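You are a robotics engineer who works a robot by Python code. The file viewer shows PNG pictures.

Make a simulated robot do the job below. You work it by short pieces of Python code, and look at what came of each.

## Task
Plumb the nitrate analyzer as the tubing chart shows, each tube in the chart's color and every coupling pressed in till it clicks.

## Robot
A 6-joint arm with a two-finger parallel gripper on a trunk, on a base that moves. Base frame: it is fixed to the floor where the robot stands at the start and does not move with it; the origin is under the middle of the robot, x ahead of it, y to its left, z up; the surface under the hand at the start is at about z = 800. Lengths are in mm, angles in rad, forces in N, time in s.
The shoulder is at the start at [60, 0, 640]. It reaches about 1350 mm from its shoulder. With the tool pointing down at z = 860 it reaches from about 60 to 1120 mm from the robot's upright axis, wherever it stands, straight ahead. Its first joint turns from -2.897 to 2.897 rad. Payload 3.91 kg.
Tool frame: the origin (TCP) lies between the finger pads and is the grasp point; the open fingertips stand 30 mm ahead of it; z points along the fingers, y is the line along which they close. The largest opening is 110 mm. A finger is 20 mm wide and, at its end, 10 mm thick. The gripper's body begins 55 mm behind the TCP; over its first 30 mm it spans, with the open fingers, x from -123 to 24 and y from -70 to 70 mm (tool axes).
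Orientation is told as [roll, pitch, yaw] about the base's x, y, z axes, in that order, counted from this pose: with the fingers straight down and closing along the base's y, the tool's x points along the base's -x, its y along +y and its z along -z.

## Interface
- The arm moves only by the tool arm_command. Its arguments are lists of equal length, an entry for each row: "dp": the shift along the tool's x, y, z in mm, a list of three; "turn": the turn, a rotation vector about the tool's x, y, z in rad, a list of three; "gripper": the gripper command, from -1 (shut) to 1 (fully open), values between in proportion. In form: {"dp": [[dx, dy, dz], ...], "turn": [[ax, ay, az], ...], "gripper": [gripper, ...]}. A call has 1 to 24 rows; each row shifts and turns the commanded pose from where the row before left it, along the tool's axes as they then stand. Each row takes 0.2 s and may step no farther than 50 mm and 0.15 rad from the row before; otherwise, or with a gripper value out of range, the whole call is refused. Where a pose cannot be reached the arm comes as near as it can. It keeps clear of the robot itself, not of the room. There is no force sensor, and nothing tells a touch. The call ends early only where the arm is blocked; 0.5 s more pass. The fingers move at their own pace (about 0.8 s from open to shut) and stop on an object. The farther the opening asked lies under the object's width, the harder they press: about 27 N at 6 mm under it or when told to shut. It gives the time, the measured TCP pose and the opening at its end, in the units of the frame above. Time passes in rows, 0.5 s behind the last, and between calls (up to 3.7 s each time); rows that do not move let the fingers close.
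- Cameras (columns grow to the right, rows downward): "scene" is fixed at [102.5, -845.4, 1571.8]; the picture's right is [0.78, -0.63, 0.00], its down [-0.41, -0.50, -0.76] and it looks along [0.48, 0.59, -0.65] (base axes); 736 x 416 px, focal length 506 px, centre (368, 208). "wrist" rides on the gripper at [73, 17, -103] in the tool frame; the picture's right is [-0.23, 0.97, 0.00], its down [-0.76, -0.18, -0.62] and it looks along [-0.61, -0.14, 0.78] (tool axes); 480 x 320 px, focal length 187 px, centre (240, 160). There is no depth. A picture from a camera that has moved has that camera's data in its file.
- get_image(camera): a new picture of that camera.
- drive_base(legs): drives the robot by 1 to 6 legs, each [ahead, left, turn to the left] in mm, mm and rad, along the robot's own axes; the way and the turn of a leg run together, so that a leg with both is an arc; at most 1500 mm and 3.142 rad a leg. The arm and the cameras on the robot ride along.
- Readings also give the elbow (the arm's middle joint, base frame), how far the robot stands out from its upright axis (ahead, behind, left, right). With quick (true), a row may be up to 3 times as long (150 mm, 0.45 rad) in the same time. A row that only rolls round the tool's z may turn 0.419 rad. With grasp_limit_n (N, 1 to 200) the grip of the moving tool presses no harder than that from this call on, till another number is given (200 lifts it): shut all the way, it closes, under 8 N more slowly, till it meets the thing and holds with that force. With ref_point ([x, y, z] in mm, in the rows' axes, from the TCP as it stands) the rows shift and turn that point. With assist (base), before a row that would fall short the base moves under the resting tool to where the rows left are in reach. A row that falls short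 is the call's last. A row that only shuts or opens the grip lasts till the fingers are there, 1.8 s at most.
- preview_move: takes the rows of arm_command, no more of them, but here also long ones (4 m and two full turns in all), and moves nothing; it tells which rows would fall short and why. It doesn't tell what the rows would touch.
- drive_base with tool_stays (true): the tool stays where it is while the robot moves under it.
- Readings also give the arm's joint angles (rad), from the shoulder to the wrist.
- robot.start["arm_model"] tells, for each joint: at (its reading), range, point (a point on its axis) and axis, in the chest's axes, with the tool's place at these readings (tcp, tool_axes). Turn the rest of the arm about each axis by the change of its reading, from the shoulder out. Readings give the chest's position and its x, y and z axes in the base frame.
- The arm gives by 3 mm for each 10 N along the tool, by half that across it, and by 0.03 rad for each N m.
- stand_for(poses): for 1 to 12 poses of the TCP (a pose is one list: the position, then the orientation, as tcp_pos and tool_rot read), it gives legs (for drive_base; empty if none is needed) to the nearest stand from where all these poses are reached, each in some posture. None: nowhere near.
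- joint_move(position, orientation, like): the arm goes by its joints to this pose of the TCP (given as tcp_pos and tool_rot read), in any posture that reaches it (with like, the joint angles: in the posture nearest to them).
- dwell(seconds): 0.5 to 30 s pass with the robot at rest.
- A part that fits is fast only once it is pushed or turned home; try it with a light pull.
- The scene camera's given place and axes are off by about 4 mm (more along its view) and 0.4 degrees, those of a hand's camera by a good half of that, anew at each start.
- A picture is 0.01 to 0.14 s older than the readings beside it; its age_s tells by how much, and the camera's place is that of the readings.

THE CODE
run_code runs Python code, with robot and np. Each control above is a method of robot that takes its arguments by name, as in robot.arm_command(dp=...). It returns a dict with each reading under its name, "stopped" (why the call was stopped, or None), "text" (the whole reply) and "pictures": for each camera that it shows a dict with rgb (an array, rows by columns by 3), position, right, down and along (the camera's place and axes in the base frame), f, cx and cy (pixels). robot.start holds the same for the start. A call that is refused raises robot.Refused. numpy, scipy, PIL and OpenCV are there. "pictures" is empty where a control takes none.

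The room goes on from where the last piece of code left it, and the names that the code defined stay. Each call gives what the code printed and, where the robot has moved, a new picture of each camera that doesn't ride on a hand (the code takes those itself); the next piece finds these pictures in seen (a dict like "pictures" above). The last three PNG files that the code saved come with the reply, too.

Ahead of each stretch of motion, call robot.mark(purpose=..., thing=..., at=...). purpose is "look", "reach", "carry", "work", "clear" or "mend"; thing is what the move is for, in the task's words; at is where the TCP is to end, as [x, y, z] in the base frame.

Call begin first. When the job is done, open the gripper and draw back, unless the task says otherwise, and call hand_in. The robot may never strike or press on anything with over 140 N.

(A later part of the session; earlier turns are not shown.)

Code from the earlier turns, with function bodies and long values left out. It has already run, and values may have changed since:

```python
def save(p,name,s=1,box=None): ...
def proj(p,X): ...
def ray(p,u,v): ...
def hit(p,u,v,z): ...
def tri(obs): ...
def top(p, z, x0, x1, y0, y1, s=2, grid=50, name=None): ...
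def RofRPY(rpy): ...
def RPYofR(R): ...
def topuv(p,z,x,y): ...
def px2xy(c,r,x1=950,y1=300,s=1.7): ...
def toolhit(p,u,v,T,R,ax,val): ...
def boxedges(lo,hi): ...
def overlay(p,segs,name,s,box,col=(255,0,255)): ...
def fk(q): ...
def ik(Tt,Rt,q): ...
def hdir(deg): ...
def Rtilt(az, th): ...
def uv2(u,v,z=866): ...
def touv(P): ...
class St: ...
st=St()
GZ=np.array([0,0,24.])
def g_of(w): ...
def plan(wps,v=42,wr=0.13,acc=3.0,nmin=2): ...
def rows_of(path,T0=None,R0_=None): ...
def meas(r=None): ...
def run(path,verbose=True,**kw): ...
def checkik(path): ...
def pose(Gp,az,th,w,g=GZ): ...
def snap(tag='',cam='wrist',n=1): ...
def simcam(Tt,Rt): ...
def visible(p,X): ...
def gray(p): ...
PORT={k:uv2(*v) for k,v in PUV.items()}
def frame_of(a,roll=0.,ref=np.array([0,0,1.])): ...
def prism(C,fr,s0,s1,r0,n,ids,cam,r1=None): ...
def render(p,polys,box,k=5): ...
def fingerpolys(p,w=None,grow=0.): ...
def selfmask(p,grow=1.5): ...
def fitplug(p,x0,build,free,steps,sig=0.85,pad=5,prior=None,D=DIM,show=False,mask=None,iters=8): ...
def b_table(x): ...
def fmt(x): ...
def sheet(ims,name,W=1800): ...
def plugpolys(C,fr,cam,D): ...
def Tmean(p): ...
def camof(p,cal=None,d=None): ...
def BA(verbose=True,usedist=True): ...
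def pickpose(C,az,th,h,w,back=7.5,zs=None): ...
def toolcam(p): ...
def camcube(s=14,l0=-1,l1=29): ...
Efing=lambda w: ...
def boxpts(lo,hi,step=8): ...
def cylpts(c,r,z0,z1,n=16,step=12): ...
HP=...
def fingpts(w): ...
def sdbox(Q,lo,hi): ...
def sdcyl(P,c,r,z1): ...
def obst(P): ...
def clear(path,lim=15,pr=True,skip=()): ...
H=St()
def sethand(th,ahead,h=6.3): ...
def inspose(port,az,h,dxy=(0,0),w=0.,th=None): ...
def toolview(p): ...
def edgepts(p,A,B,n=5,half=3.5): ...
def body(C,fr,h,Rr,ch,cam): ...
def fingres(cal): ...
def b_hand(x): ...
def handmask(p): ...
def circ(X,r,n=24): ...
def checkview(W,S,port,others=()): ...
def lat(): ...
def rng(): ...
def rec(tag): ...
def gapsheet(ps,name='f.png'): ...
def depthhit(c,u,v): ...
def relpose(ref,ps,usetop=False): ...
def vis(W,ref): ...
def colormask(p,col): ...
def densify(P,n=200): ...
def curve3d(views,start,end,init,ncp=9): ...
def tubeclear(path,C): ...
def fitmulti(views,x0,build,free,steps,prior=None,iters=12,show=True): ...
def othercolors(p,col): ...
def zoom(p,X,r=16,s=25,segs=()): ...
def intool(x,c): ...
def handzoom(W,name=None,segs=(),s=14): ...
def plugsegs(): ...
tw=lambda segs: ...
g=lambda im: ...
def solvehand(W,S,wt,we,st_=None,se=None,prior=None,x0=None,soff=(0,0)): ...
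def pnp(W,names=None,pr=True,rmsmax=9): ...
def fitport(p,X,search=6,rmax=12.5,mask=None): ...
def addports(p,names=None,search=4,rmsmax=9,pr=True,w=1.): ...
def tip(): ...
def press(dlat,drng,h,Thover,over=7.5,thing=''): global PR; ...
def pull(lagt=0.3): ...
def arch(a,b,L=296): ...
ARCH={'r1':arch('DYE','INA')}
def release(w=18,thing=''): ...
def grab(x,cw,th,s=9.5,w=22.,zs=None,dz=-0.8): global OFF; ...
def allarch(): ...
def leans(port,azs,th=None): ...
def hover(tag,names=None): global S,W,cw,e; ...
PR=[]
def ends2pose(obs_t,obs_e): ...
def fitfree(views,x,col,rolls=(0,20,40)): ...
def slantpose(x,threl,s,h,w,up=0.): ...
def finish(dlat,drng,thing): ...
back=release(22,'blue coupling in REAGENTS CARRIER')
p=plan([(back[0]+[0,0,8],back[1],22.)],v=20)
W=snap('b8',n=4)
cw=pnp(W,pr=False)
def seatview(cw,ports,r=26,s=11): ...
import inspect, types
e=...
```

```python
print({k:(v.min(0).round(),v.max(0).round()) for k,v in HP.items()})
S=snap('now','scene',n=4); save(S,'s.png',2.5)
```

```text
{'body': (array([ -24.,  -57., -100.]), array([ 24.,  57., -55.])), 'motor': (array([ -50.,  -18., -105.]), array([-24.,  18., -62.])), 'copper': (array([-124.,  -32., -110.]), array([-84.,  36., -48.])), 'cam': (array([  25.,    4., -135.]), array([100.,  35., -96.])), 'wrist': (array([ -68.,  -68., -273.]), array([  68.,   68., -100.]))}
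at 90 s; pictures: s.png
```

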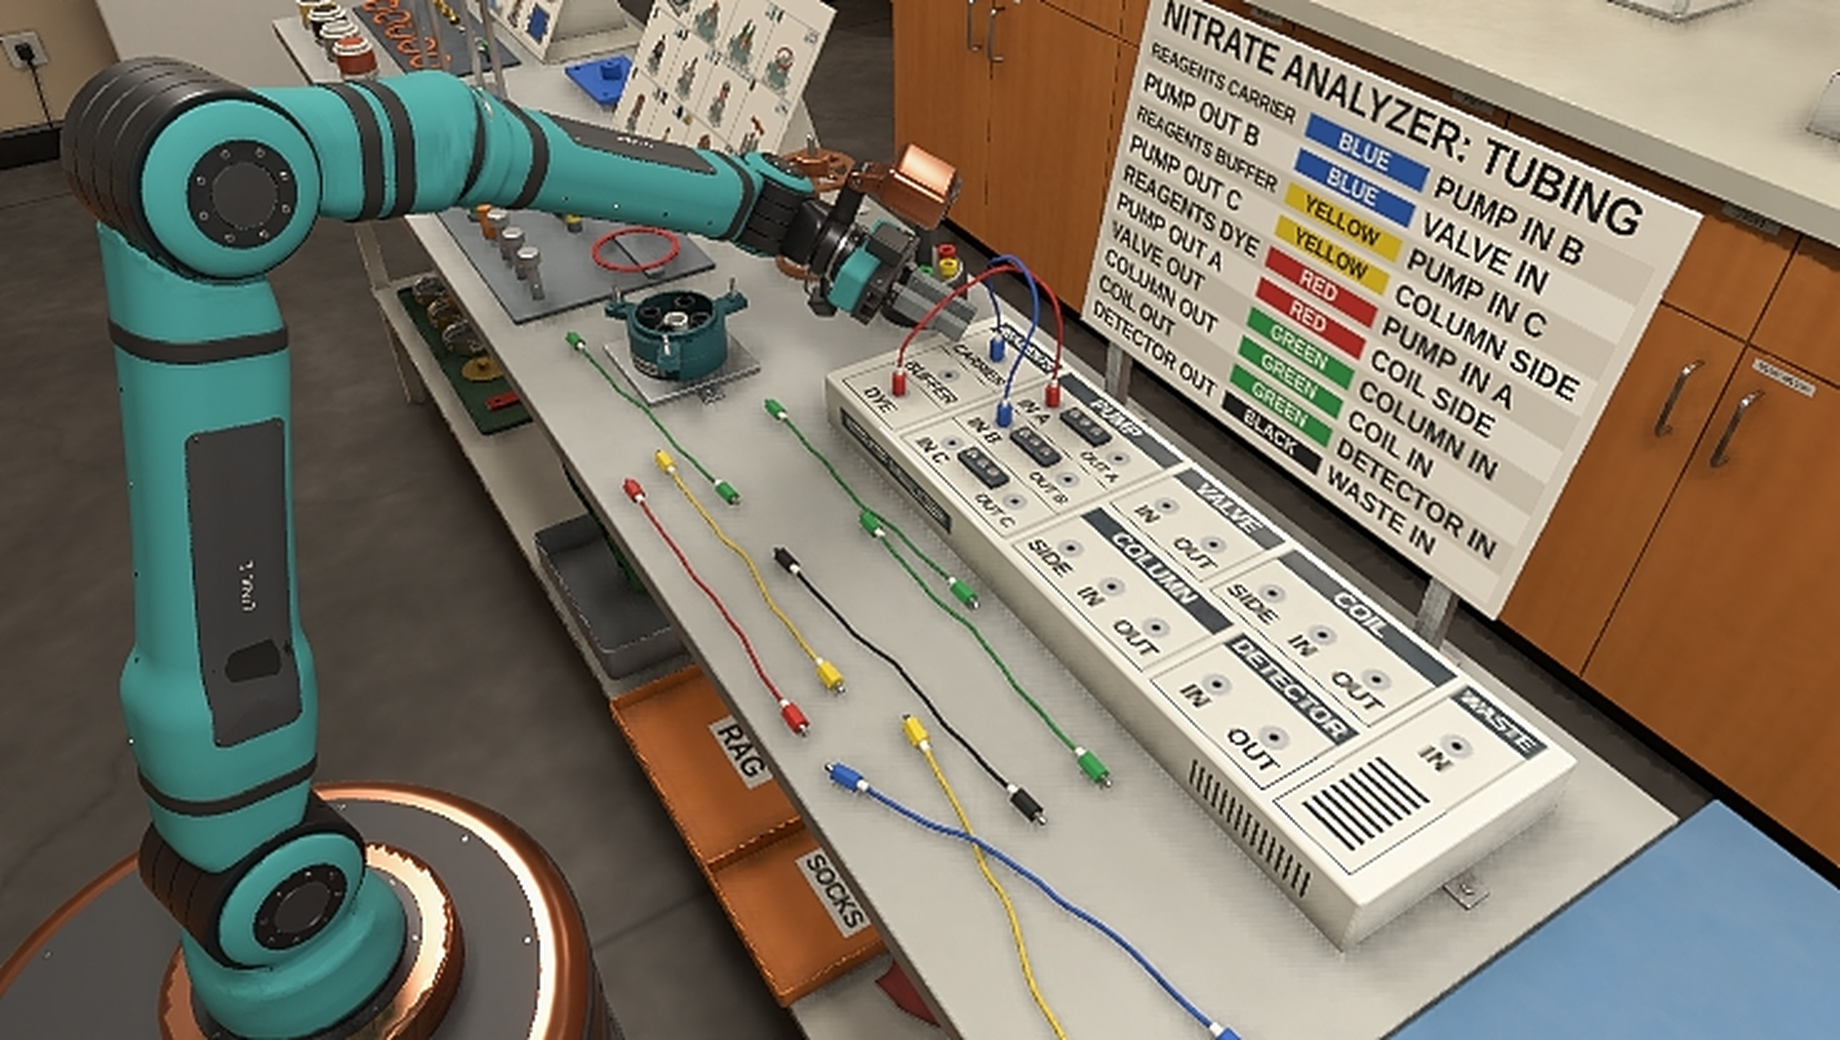

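```python
print({k:v.round(1).tolist() for k,v in PORT.items()})
G=st.T+st.R@GZ; print(G,touv(G))
cs=camof(S)
C=np.array([526,70.]); 
x=fitmulti([(cs,.4,3,np.zeros((416,736),bool),1)],dict(x=526,y=70,z=806.2,az=83),b_table,['x','y','az'],[.3,.3,1.5]); print(fmt(x))
C=np.array([x['x'],x['y']]); az=x['az']
wps=[pose(uv2(-5,90,945),116,-56,22),pose(uv2(10,-60,945),102,-18,22),pickpose(C,az,22,75,22,18),pickpose(C,az,28,30,22,10)]
p=plan(wps,v=42); checkik(p); clear(p,30); print(tubeclear(p,allarch()))
```

```text
{'CARRIER': [845.6, -58.5, 860.0], 'BUFFER': [788.0, -51.7, 860.0], 'DYE': [730.2, -45.0, 860.0], 'INA': [834.6, -152.6, 860.0], 'INB': [776.9, -146.1, 860.0], 'INC': [719.1, -139.2, 860.0], 'OUTA': [822.5, -251.8, 860.0], 'OUTB': [764.8, -245.4, 860.0], 'OUTC': [707.1, -238.5, 860.0], 'VIN': [806.8, -325.8, 860.0], 'VOUT': [799.7, -385.4, 860.0], 'CSIDE': [702.5, -313.4, 860.0], 'CIN': [696.0, -368.1, 860.0], 'COUT': [689.5, -422.7, 860.0], 'KSIDE': [791.6, -454.8, 860.0], 'KIN': [785.1, -509.5, 860.0], 'KOUT': [778.6, -564.1, 860.0], 'DIN': [681.2, -492.2, 860.0], 'DOUT': [674.2, -551.8, 860.0], 'WIN': [769.8, -638.7, 860.0]}
[827.995 -30.789 895.702] [ 28.904 142.661]
{'x': 526.46, 'y': 64.55, 'z': 806.2, 'az': 83.04, 'rms': [15.32], 'sd': [0.34, 0.51, 1.43]}
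rows 17 max joint step 0.14 min j5 1.11 ok [ 0.11 -0.18  2.18  0.53  1.18  1.37]
clear [(30.0, ('fingers', 'table'), 16)]
(34.5, 'fingers', 0)
at 90 s; pictures: none, as the robot has not moved
```

```python
C=np.array([526.3,66.5]); az=83
wps=[pose(uv2(-5,90,945),116,-56,22),pose(uv2(10,-60,945),102,-18,22),pickpose(C,az,22,75,22,18),pickpose(C,az,28,30,22,10)]
p=plan(wps,v=42)
robot.mark(purpose='reach',thing='yellow tube, first coupling',at=pickpose(C,az,28,-0.8,22,10)[0].round().tolist())
run(p)
W=snap('Y1l',n=4); cw=camof(W); x=fitmulti([(cw,.85,4,None,1)],dict(x=C[0],y=C[1],z=806.2,az=az),b_table,['x','y','az'],[.3,.3,1.5]); print(fmt(x)); sheet(x['img'],'f.png'); save(W,'w.png',3)
```

```text
t 93.6 rows 17 tcp [523.6  49.5 861.3] err [-2.  -0.3  0.9] rot err [-0.003 -0.001  0.001] w 22.3 
{'x': 526.8, 'y': 65.56, 'z': 806.2, 'az': 83.15, 'rms': [9.18], 'sd': [0.1, 0.09, 0.36]}
at 94 s; pictures: scene, f.png, w.png
```

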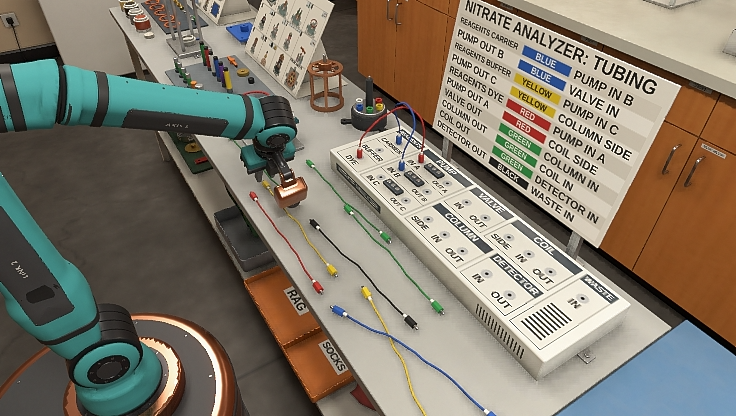

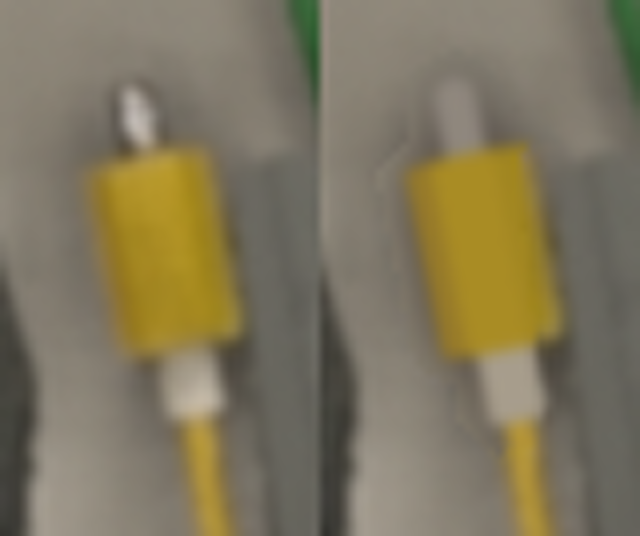

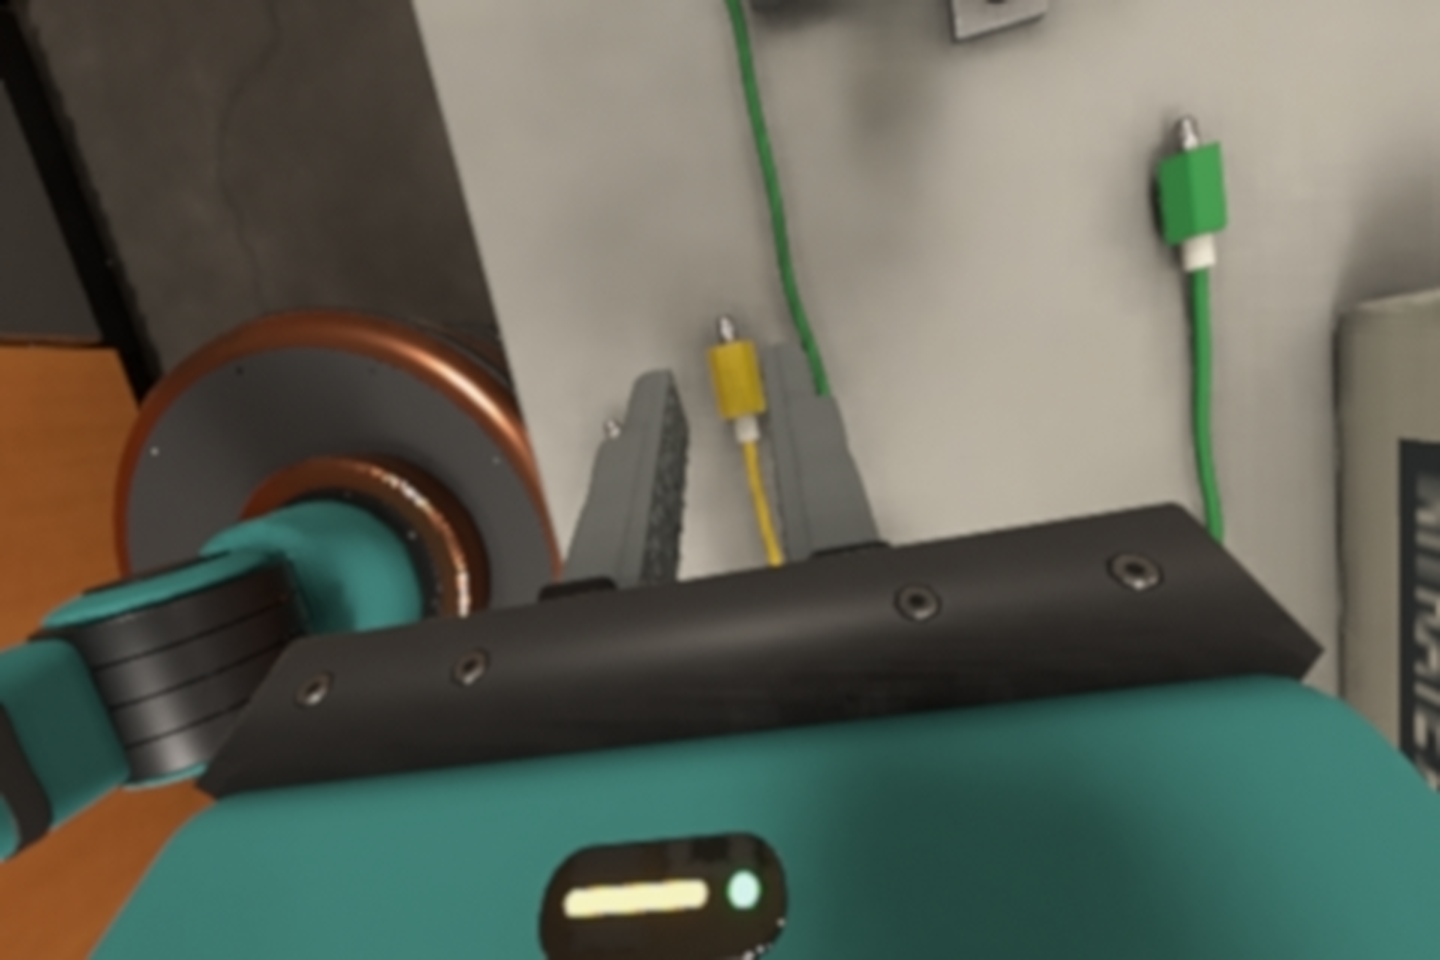

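```python
for u_,v_ in [(783,250),(800,320),(815,360),(823,395)]:
    X=hit(cw,u_/3,v_/3,802); d=X-[x['x'],x['y'],802]; print(X.round(1),'along %.1f lat %.1f'%(d@hdir(x['az']),d@hdir(x['az']-90)))
for u_,v_ in [(750,460),(762,510),(775,560)]:
    X=hit(cw,u_/3,v_/3,803); d=X-[x['x'],x['y'],802]; print('yel',X.round(1),'along %.1f lat %.1f'%(d@hdir(x['az']),d@hdir(x['az']-90)))
sethand(28,10,6.4); H.y=.6
leans('INC',[100,110,120,130,140,150,160,170,180,200])
```

```text
[551.8  98.  802. ] along 35.2 lat 21.0
[550.7  76.7 802. ] along 13.9 lat 22.4
[551.5  63.7 802. ] along 1.1 lat 24.8
[550.8  52.5 802. ] along -10.1 lat 25.4
yel [522.5  39.9 803. ] along -26.0 lat -1.2
yel [521.1  22.8 803. ] along -43.1 lat -0.5
yel [520.    5.1 803. ] along -60.9 lat 0.5
100 j [-1.17  1.27  2.02] [(-4.9, 'cam', 'analyzer'), (-1.1, 'body', 'plugs'), (12.5, 'fingers', 'plugs'), (13.1, 'fingers', 'blocks')] tube (2.5, 'body')
110 j [-1.25  1.12  1.98] [(-1.1, 'body', 'plugs'), (-1.1, 'cam', 'analyzer'), (10.7, 'fingers', 'blocks')] tube (1.5, 'body')
120 j [-1.33  0.95  1.93] [(-0.5, 'body', 'plugs'), (8.9, 'fingers', 'blocks')] tube (1.8, 'body')
130 j [-1.42  0.78  1.89] [(6.9, 'fingers', 'blocks'), (12.7, 'body', 'plugs')] tube (13.2, 'body')
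140 j [-1.51  0.59  1.87] [(5.3, 'fingers', 'blocks')] tube (26.7, 'body')
150 j [-1.64  0.39  1.87] [(4.2, 'fingers', 'blocks')] tube (41.3, 'body')
160 j [-1.92  0.19  2.02] [(3.6, 'fingers', 'blocks')] tube (51.3, 'fingers')
170 j [-0.57 -0.09  0.55] [(3.4, 'fingers', 'blocks')] tube (52.7, 'fingers')
180 j [ 1.77  0.27 -1.92] [(1.7, 'fingers', 'blocks')] tube (52.4, 'fingers')
200 j [ 1.47  0.67 -1.87] [(-1.5, 'fingers', 'blocks')] tube (47.5, 'fingers')
at 94 s; pictures: none, as the robot has not moved
```

```python
W=grab(x,cw,28,s=10.,w=19.)
```

```text
clear []
P1 [526.412  57.129 801.318] lag [-1.6  2.1  3.6]
width 13.5 P1 [525.093  57.002 800.25 ]
at 96 s; pictures: scene, f.png
```

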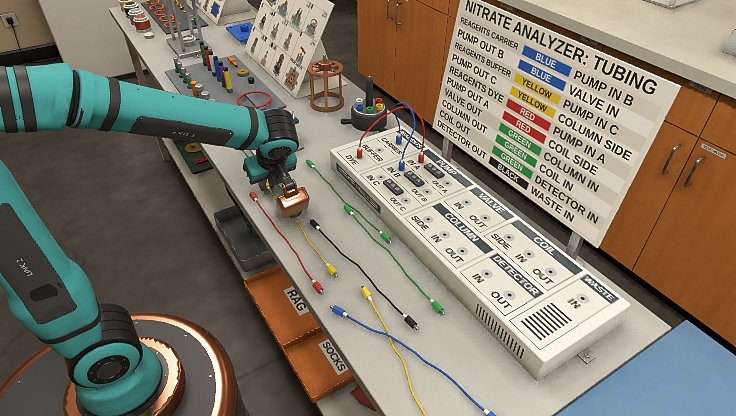

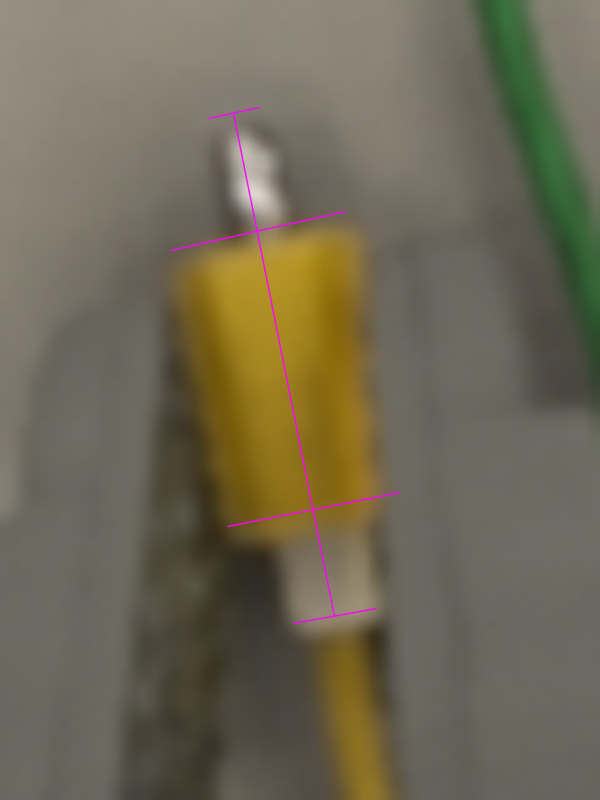

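```python
sethand(28,8.7,6.4); H.y=.5; H.port='INC'; OFF=np.array([-1.4,1.6,1.0]); az=138
G=st.T+st.R@GZ
wps=[pose(G+[2,-6,45],86,20,0),pose(uv2(75,-85,915),112,-25,0),inspose('INC',az-6,42,dxy=(-18,10),th=-56),inspose('INC',az,22),inspose('INC',az,10)]
p=plan(wps,v=36); checkik(p); c_=clear(p[3:],20); tc=tubeclear(p,allarch()); print(tc)
if tc[0]>15 and all(c[0]>8 for c in c_):
    robot.mark(purpose='carry',thing='yellow tube to PUMP IN C',at=p[-1][0].round().tolist()); run(p); hover('INC')
```

```text
rows 18 max joint step 0.18 min j5 0.63 ok [ 0.01 -0.06  2.16 -1.45  0.63  1.81]
clear [(13.0, ('fingers', 'blocks'), 14)]
(26.4, 'body', 17)
t 99.9 rows 18 tcp [ 699.4 -121.4  902.5] err [-2.4  3.2 -0.4] rot err [-0.002  0.003 -0.001] w 13.5 
no ports
lat 0.47 rng -1.42 z 9.55 off [-2.   3.   0.6]
tip-port [-0.74  1.3   9.55] axis [-0.003 -0.002 -1.   ]
at 100 s; pictures: scene, f.png
```

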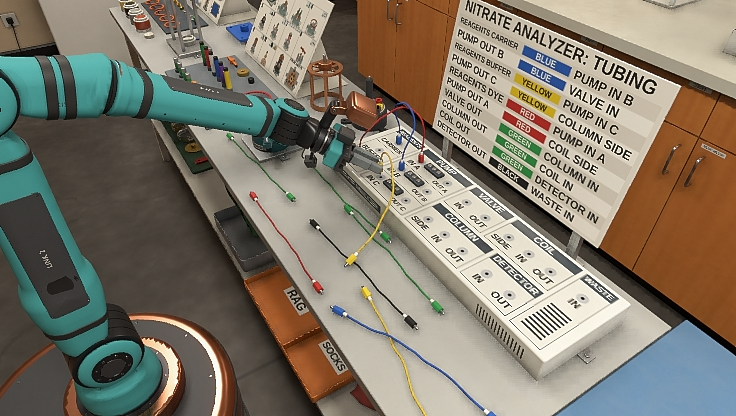

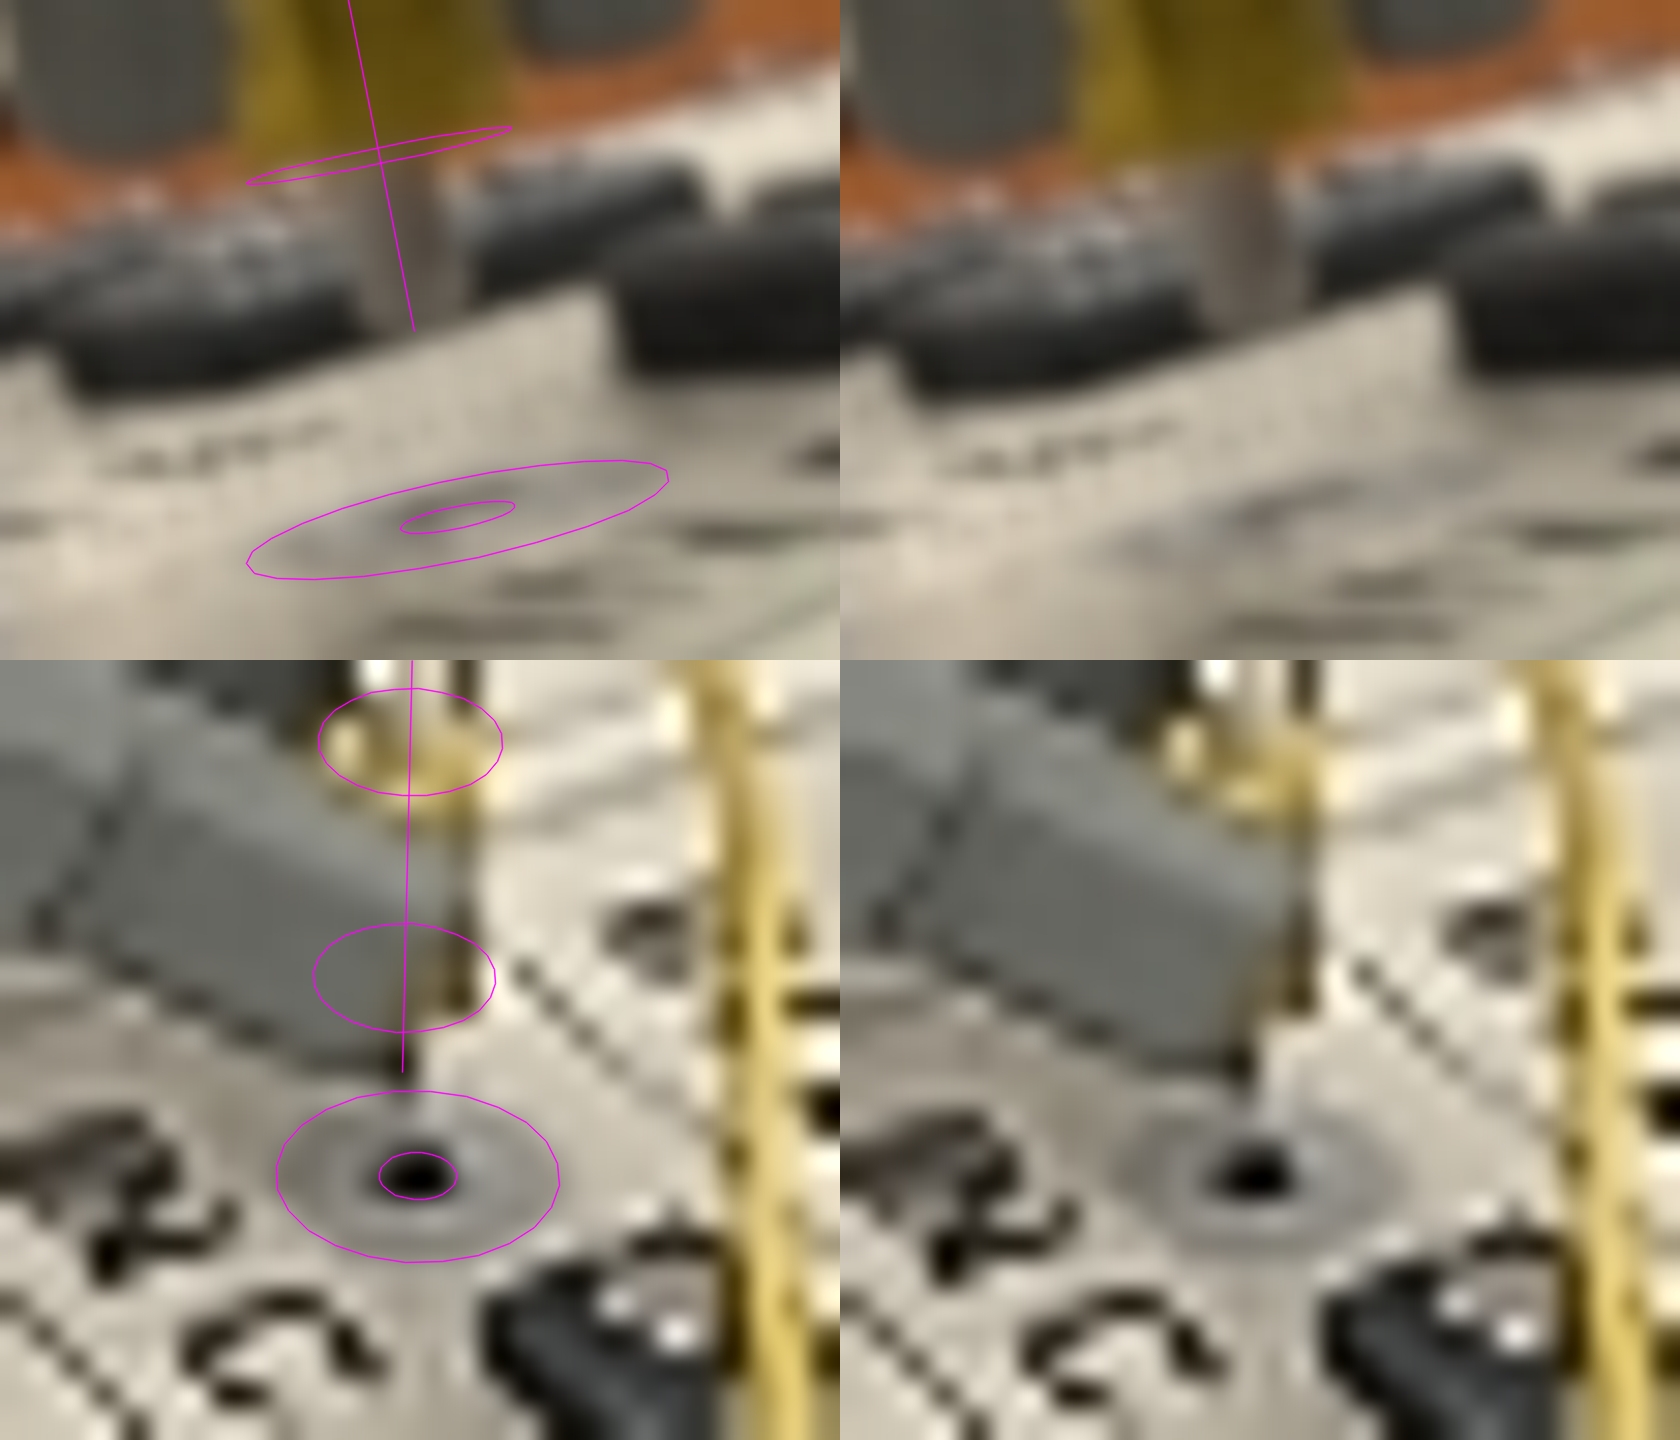

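```python
finish(-0.4,1.7,'yellow coupling in PUMP IN C')
```

```text
press cmd z 876.9 lag 8.00 lat 1.05 rng -4.67 pitch -0.0219 tip [ 0.29  0.51 -8.52] w 13.5
pull cmd z 885.0 lag -0.75 lat 0.55 rng -2.83 pitch 0.0041 tip [ 0.67 -0.5  -9.8 ] w 13.5
at 103 s; pictures: scene, f.png
```

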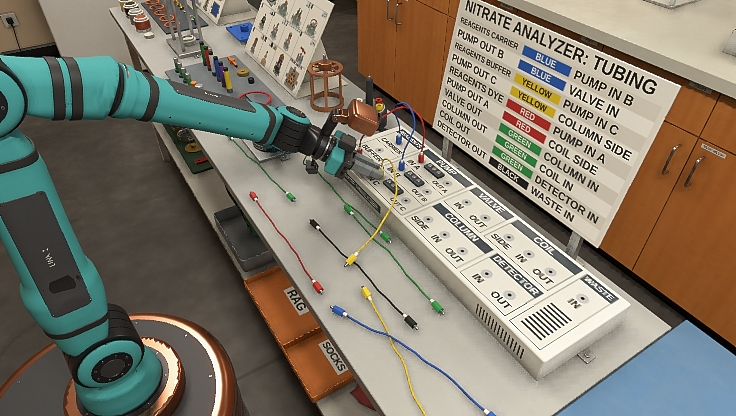

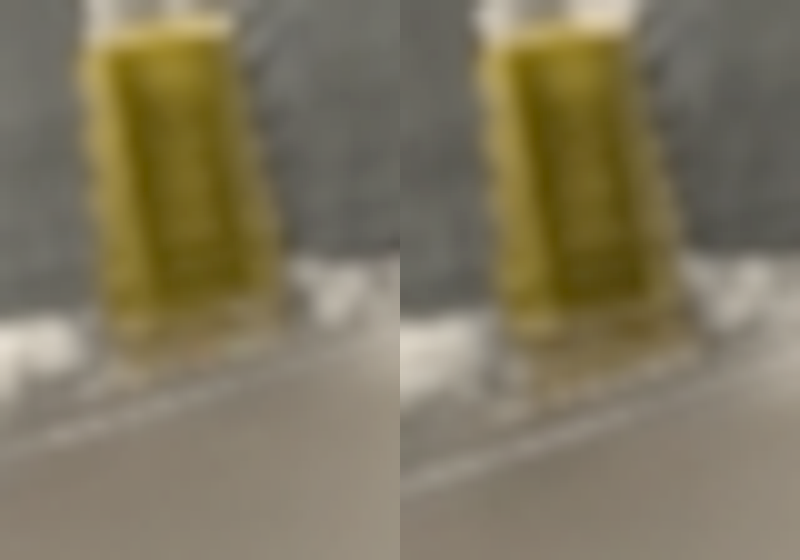

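```python
S=snap('Y1r','scene',n=6); cs=camof(S); W=snap('Y1r',n=4)
save(S,'s.png',12,(300,140,420,290)); save(W,'w.png',3)
N=hit(cs,345,264,802.4); print(N,touv(N))
```

```text
[ 520.625 -262.141  802.4  ] [ 295.303 -134.885]
at 103 s; pictures: s.png, w.png
```

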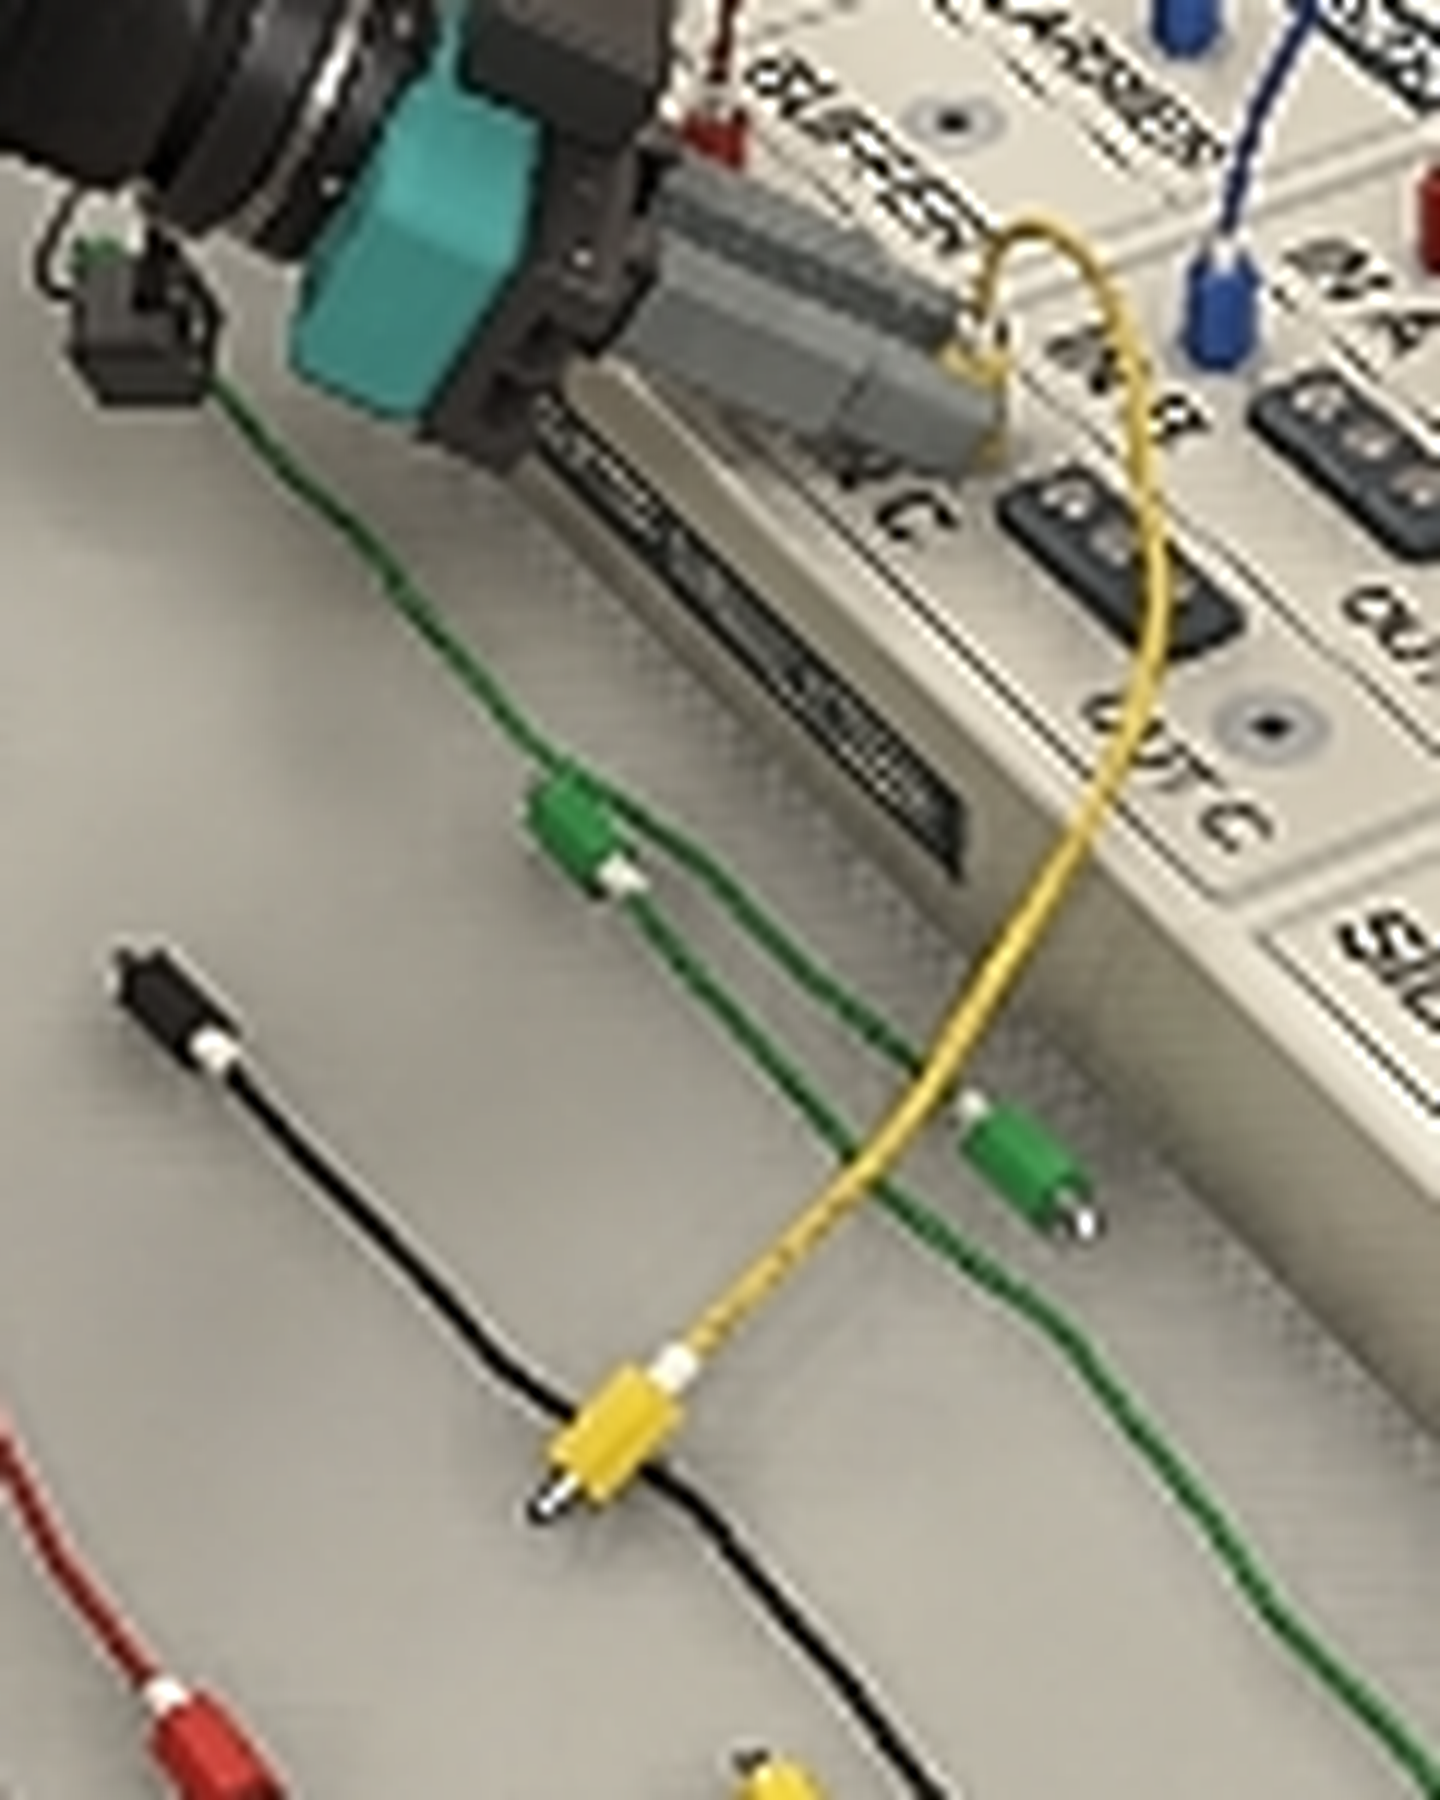

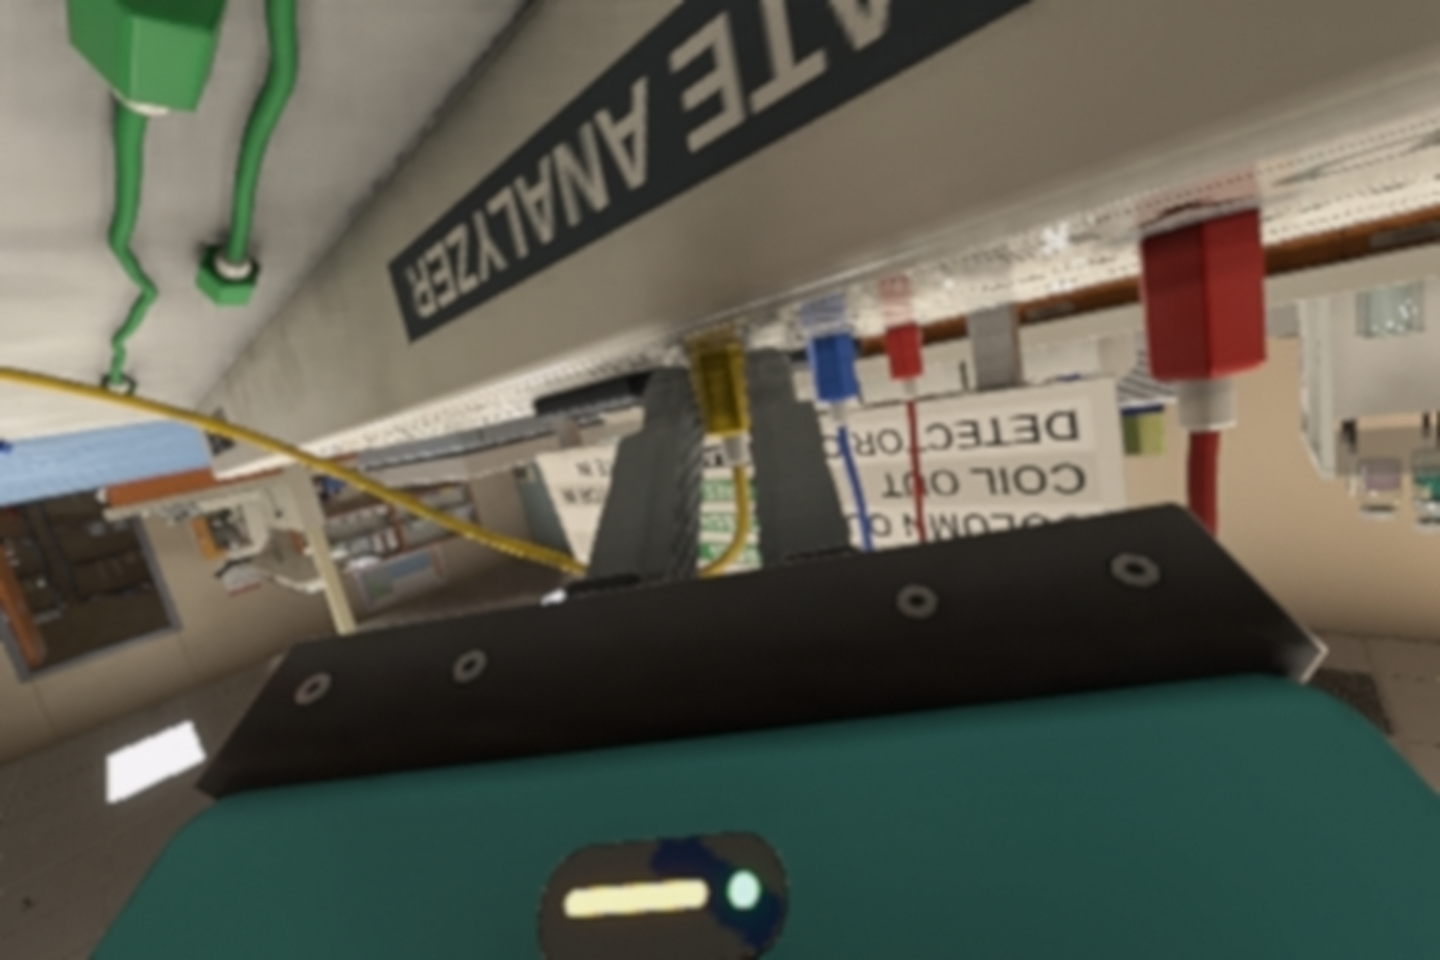

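```python
def slantguess(cs,tp,ep,L=39.7):
    N=hit(cs,tp[0],tp[1],802.4); d=ray(cs,*ep); o=cs['position']; b=d@(N-o); q=b*b-((N-o)@(N-o)-L*L)
    E=o+d*(b-np.sqrt(max(q,0))); a=(N-E)/np.linalg.norm(N-E); C=N-20*a
    return dict(x=C[0],y=C[1],z=C[2],az=np.degrees(np.arctan2(a[1],a[0]))%360,el=np.degrees(np.arcsin(a[2])),roll=0.)
tp_=(300+533/12,140+1522/12); ep_=(300+692/12,140+1350/12)
x0=slantguess(cs,tp_,ep_); print(fmt(x0))
def tail(port,x,L=296):
    C,fr,_=b_table(x); A=PORT[port]+[0,0,31]; B=C-fr[0]*19.7; lo,hi=10,400
    for _ in range(25):
        h=(lo+hi)/2; t=np.linspace(0,1,80)[:,None]; Q=(1-t)**3*A+3*(1-t)**2*t*(A+[0,0,h*.8])+3*(1-t)*t**2*(B-fr[0]*h*1.2)+t**3*B
        if np.linalg.norm(np.diff(Q,axis=0),axis=1).sum()>L: hi=h
        else: lo=h
    return Q
TL=tail('INC',x0); print(TL[::10].round())
overlay(cs,list(zip(TL[:-1],TL[1:])),'s.png',8,(300,140,420,290))
back=(st.T+[0,0,-.7]-st.R[:,2]*35,st.R,18)
C0=np.array([x0['x'],x0['y'],0])
for azv,side,ah in [(185,105,10),(190,100,0)]:
    Gv=C0+hdir(x0['az']-90)*side+hdir(x0['az'])*ah+[0,0,885]
    q=pose(Gv,azv,-14,22); c=simcam(q[0],q[1]); X=np.array([x0['x'],x0['y'],x0['z']]); print(Gv.round(),proj(c,X).round(),visible(c,X),np.linalg.norm(c['position']-X).round())
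    p=plan([back,pose(uv2(125,-40,915),150,-48,22),q],v=42); checkik(p); clear(p[2:],20); print(tubeclear(p,allarch()),tubeclear(p[3:],TL))
```

```text
{'x': 532.19, 'y': -267.92, 'z': 812.52, 'az': 179.31, 'el': -30.38, 'roll': 0.0}
[[ 719. -139.  891.]
 [ 717. -145.  922.]
 [ 712. -160.  937.]
 [ 701. -181.  937.]
 [ 685. -206.  926.]
 [ 662. -230.  906.]
 [ 631. -250.  880.]
 [ 592. -264.  850.]]
[ 523. -163.  885.] [143. 106.] True 239.0
rows 13 max joint step 0.35 min j5 0.54 ok [ 0.39 -0.24  2.11  0.13  1.05 -0.53]
clear []
(28.8, 'body', 0) (67.1, 'fingers', 0)
[ 533. -168.  885.] [138.  90.] True 228.0
rows 13 max joint step 0.36 min j5 0.54 ok [ 0.4  -0.21  2.09  0.15  1.06 -0.64]
clear []
(29.1, 'body', 0) (69.7, 'fingers', 0)
at 103 s; pictures: s.png
```

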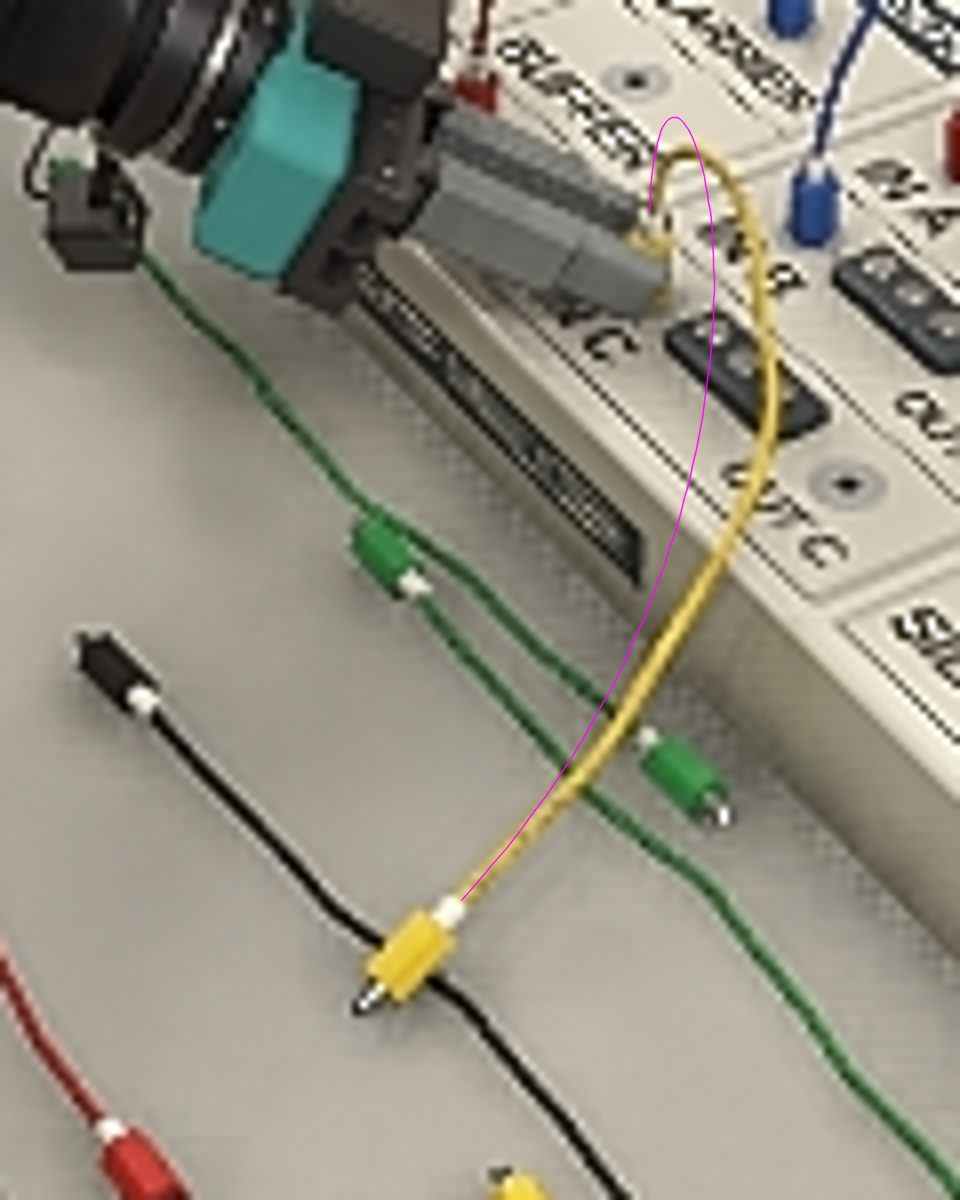

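```python
back=release(18,'yellow coupling in PUMP IN C')
q=pose([535,-170,882],178,-14,24)
p=plan([back,pose(uv2(135,-45,912),148,-48,24),q],v=42); checkik(p); clear(p[2:],20)
run(p[:3],verbose=False) if False else None
robot.mark(purpose='reach',thing='yellow tube, second coupling',at=[532,-268,842])
run(p)
W=snap('Y1r side',n=4); c1=camof(W); S=snap('Y1r','scene',n=6); cs=camof(S)
X=np.array([x0['x'],x0['y'],x0['z']])
sheet([zoom(c1,X,24,18),zoom(cs,X,14,30)],'f.png'); save(W,'w.png',3)
```

```text
w 17.7
rows 12 max joint step 0.36 min j5 0.55 ok [ 0.38 -0.22  2.1   0.1   1.03 -0.39]
clear []
t 106.6 rows 12 tcp [ 527.4 -168.7  907.3] err [-1.8  1.1  2. ] rot err [-0.001 -0.001  0.003] w 23.5 
box (124, 82, 172, 130) 18
box (337, 245, 365, 273) 30
at 107 s; pictures: scene, f.png, w.png
```

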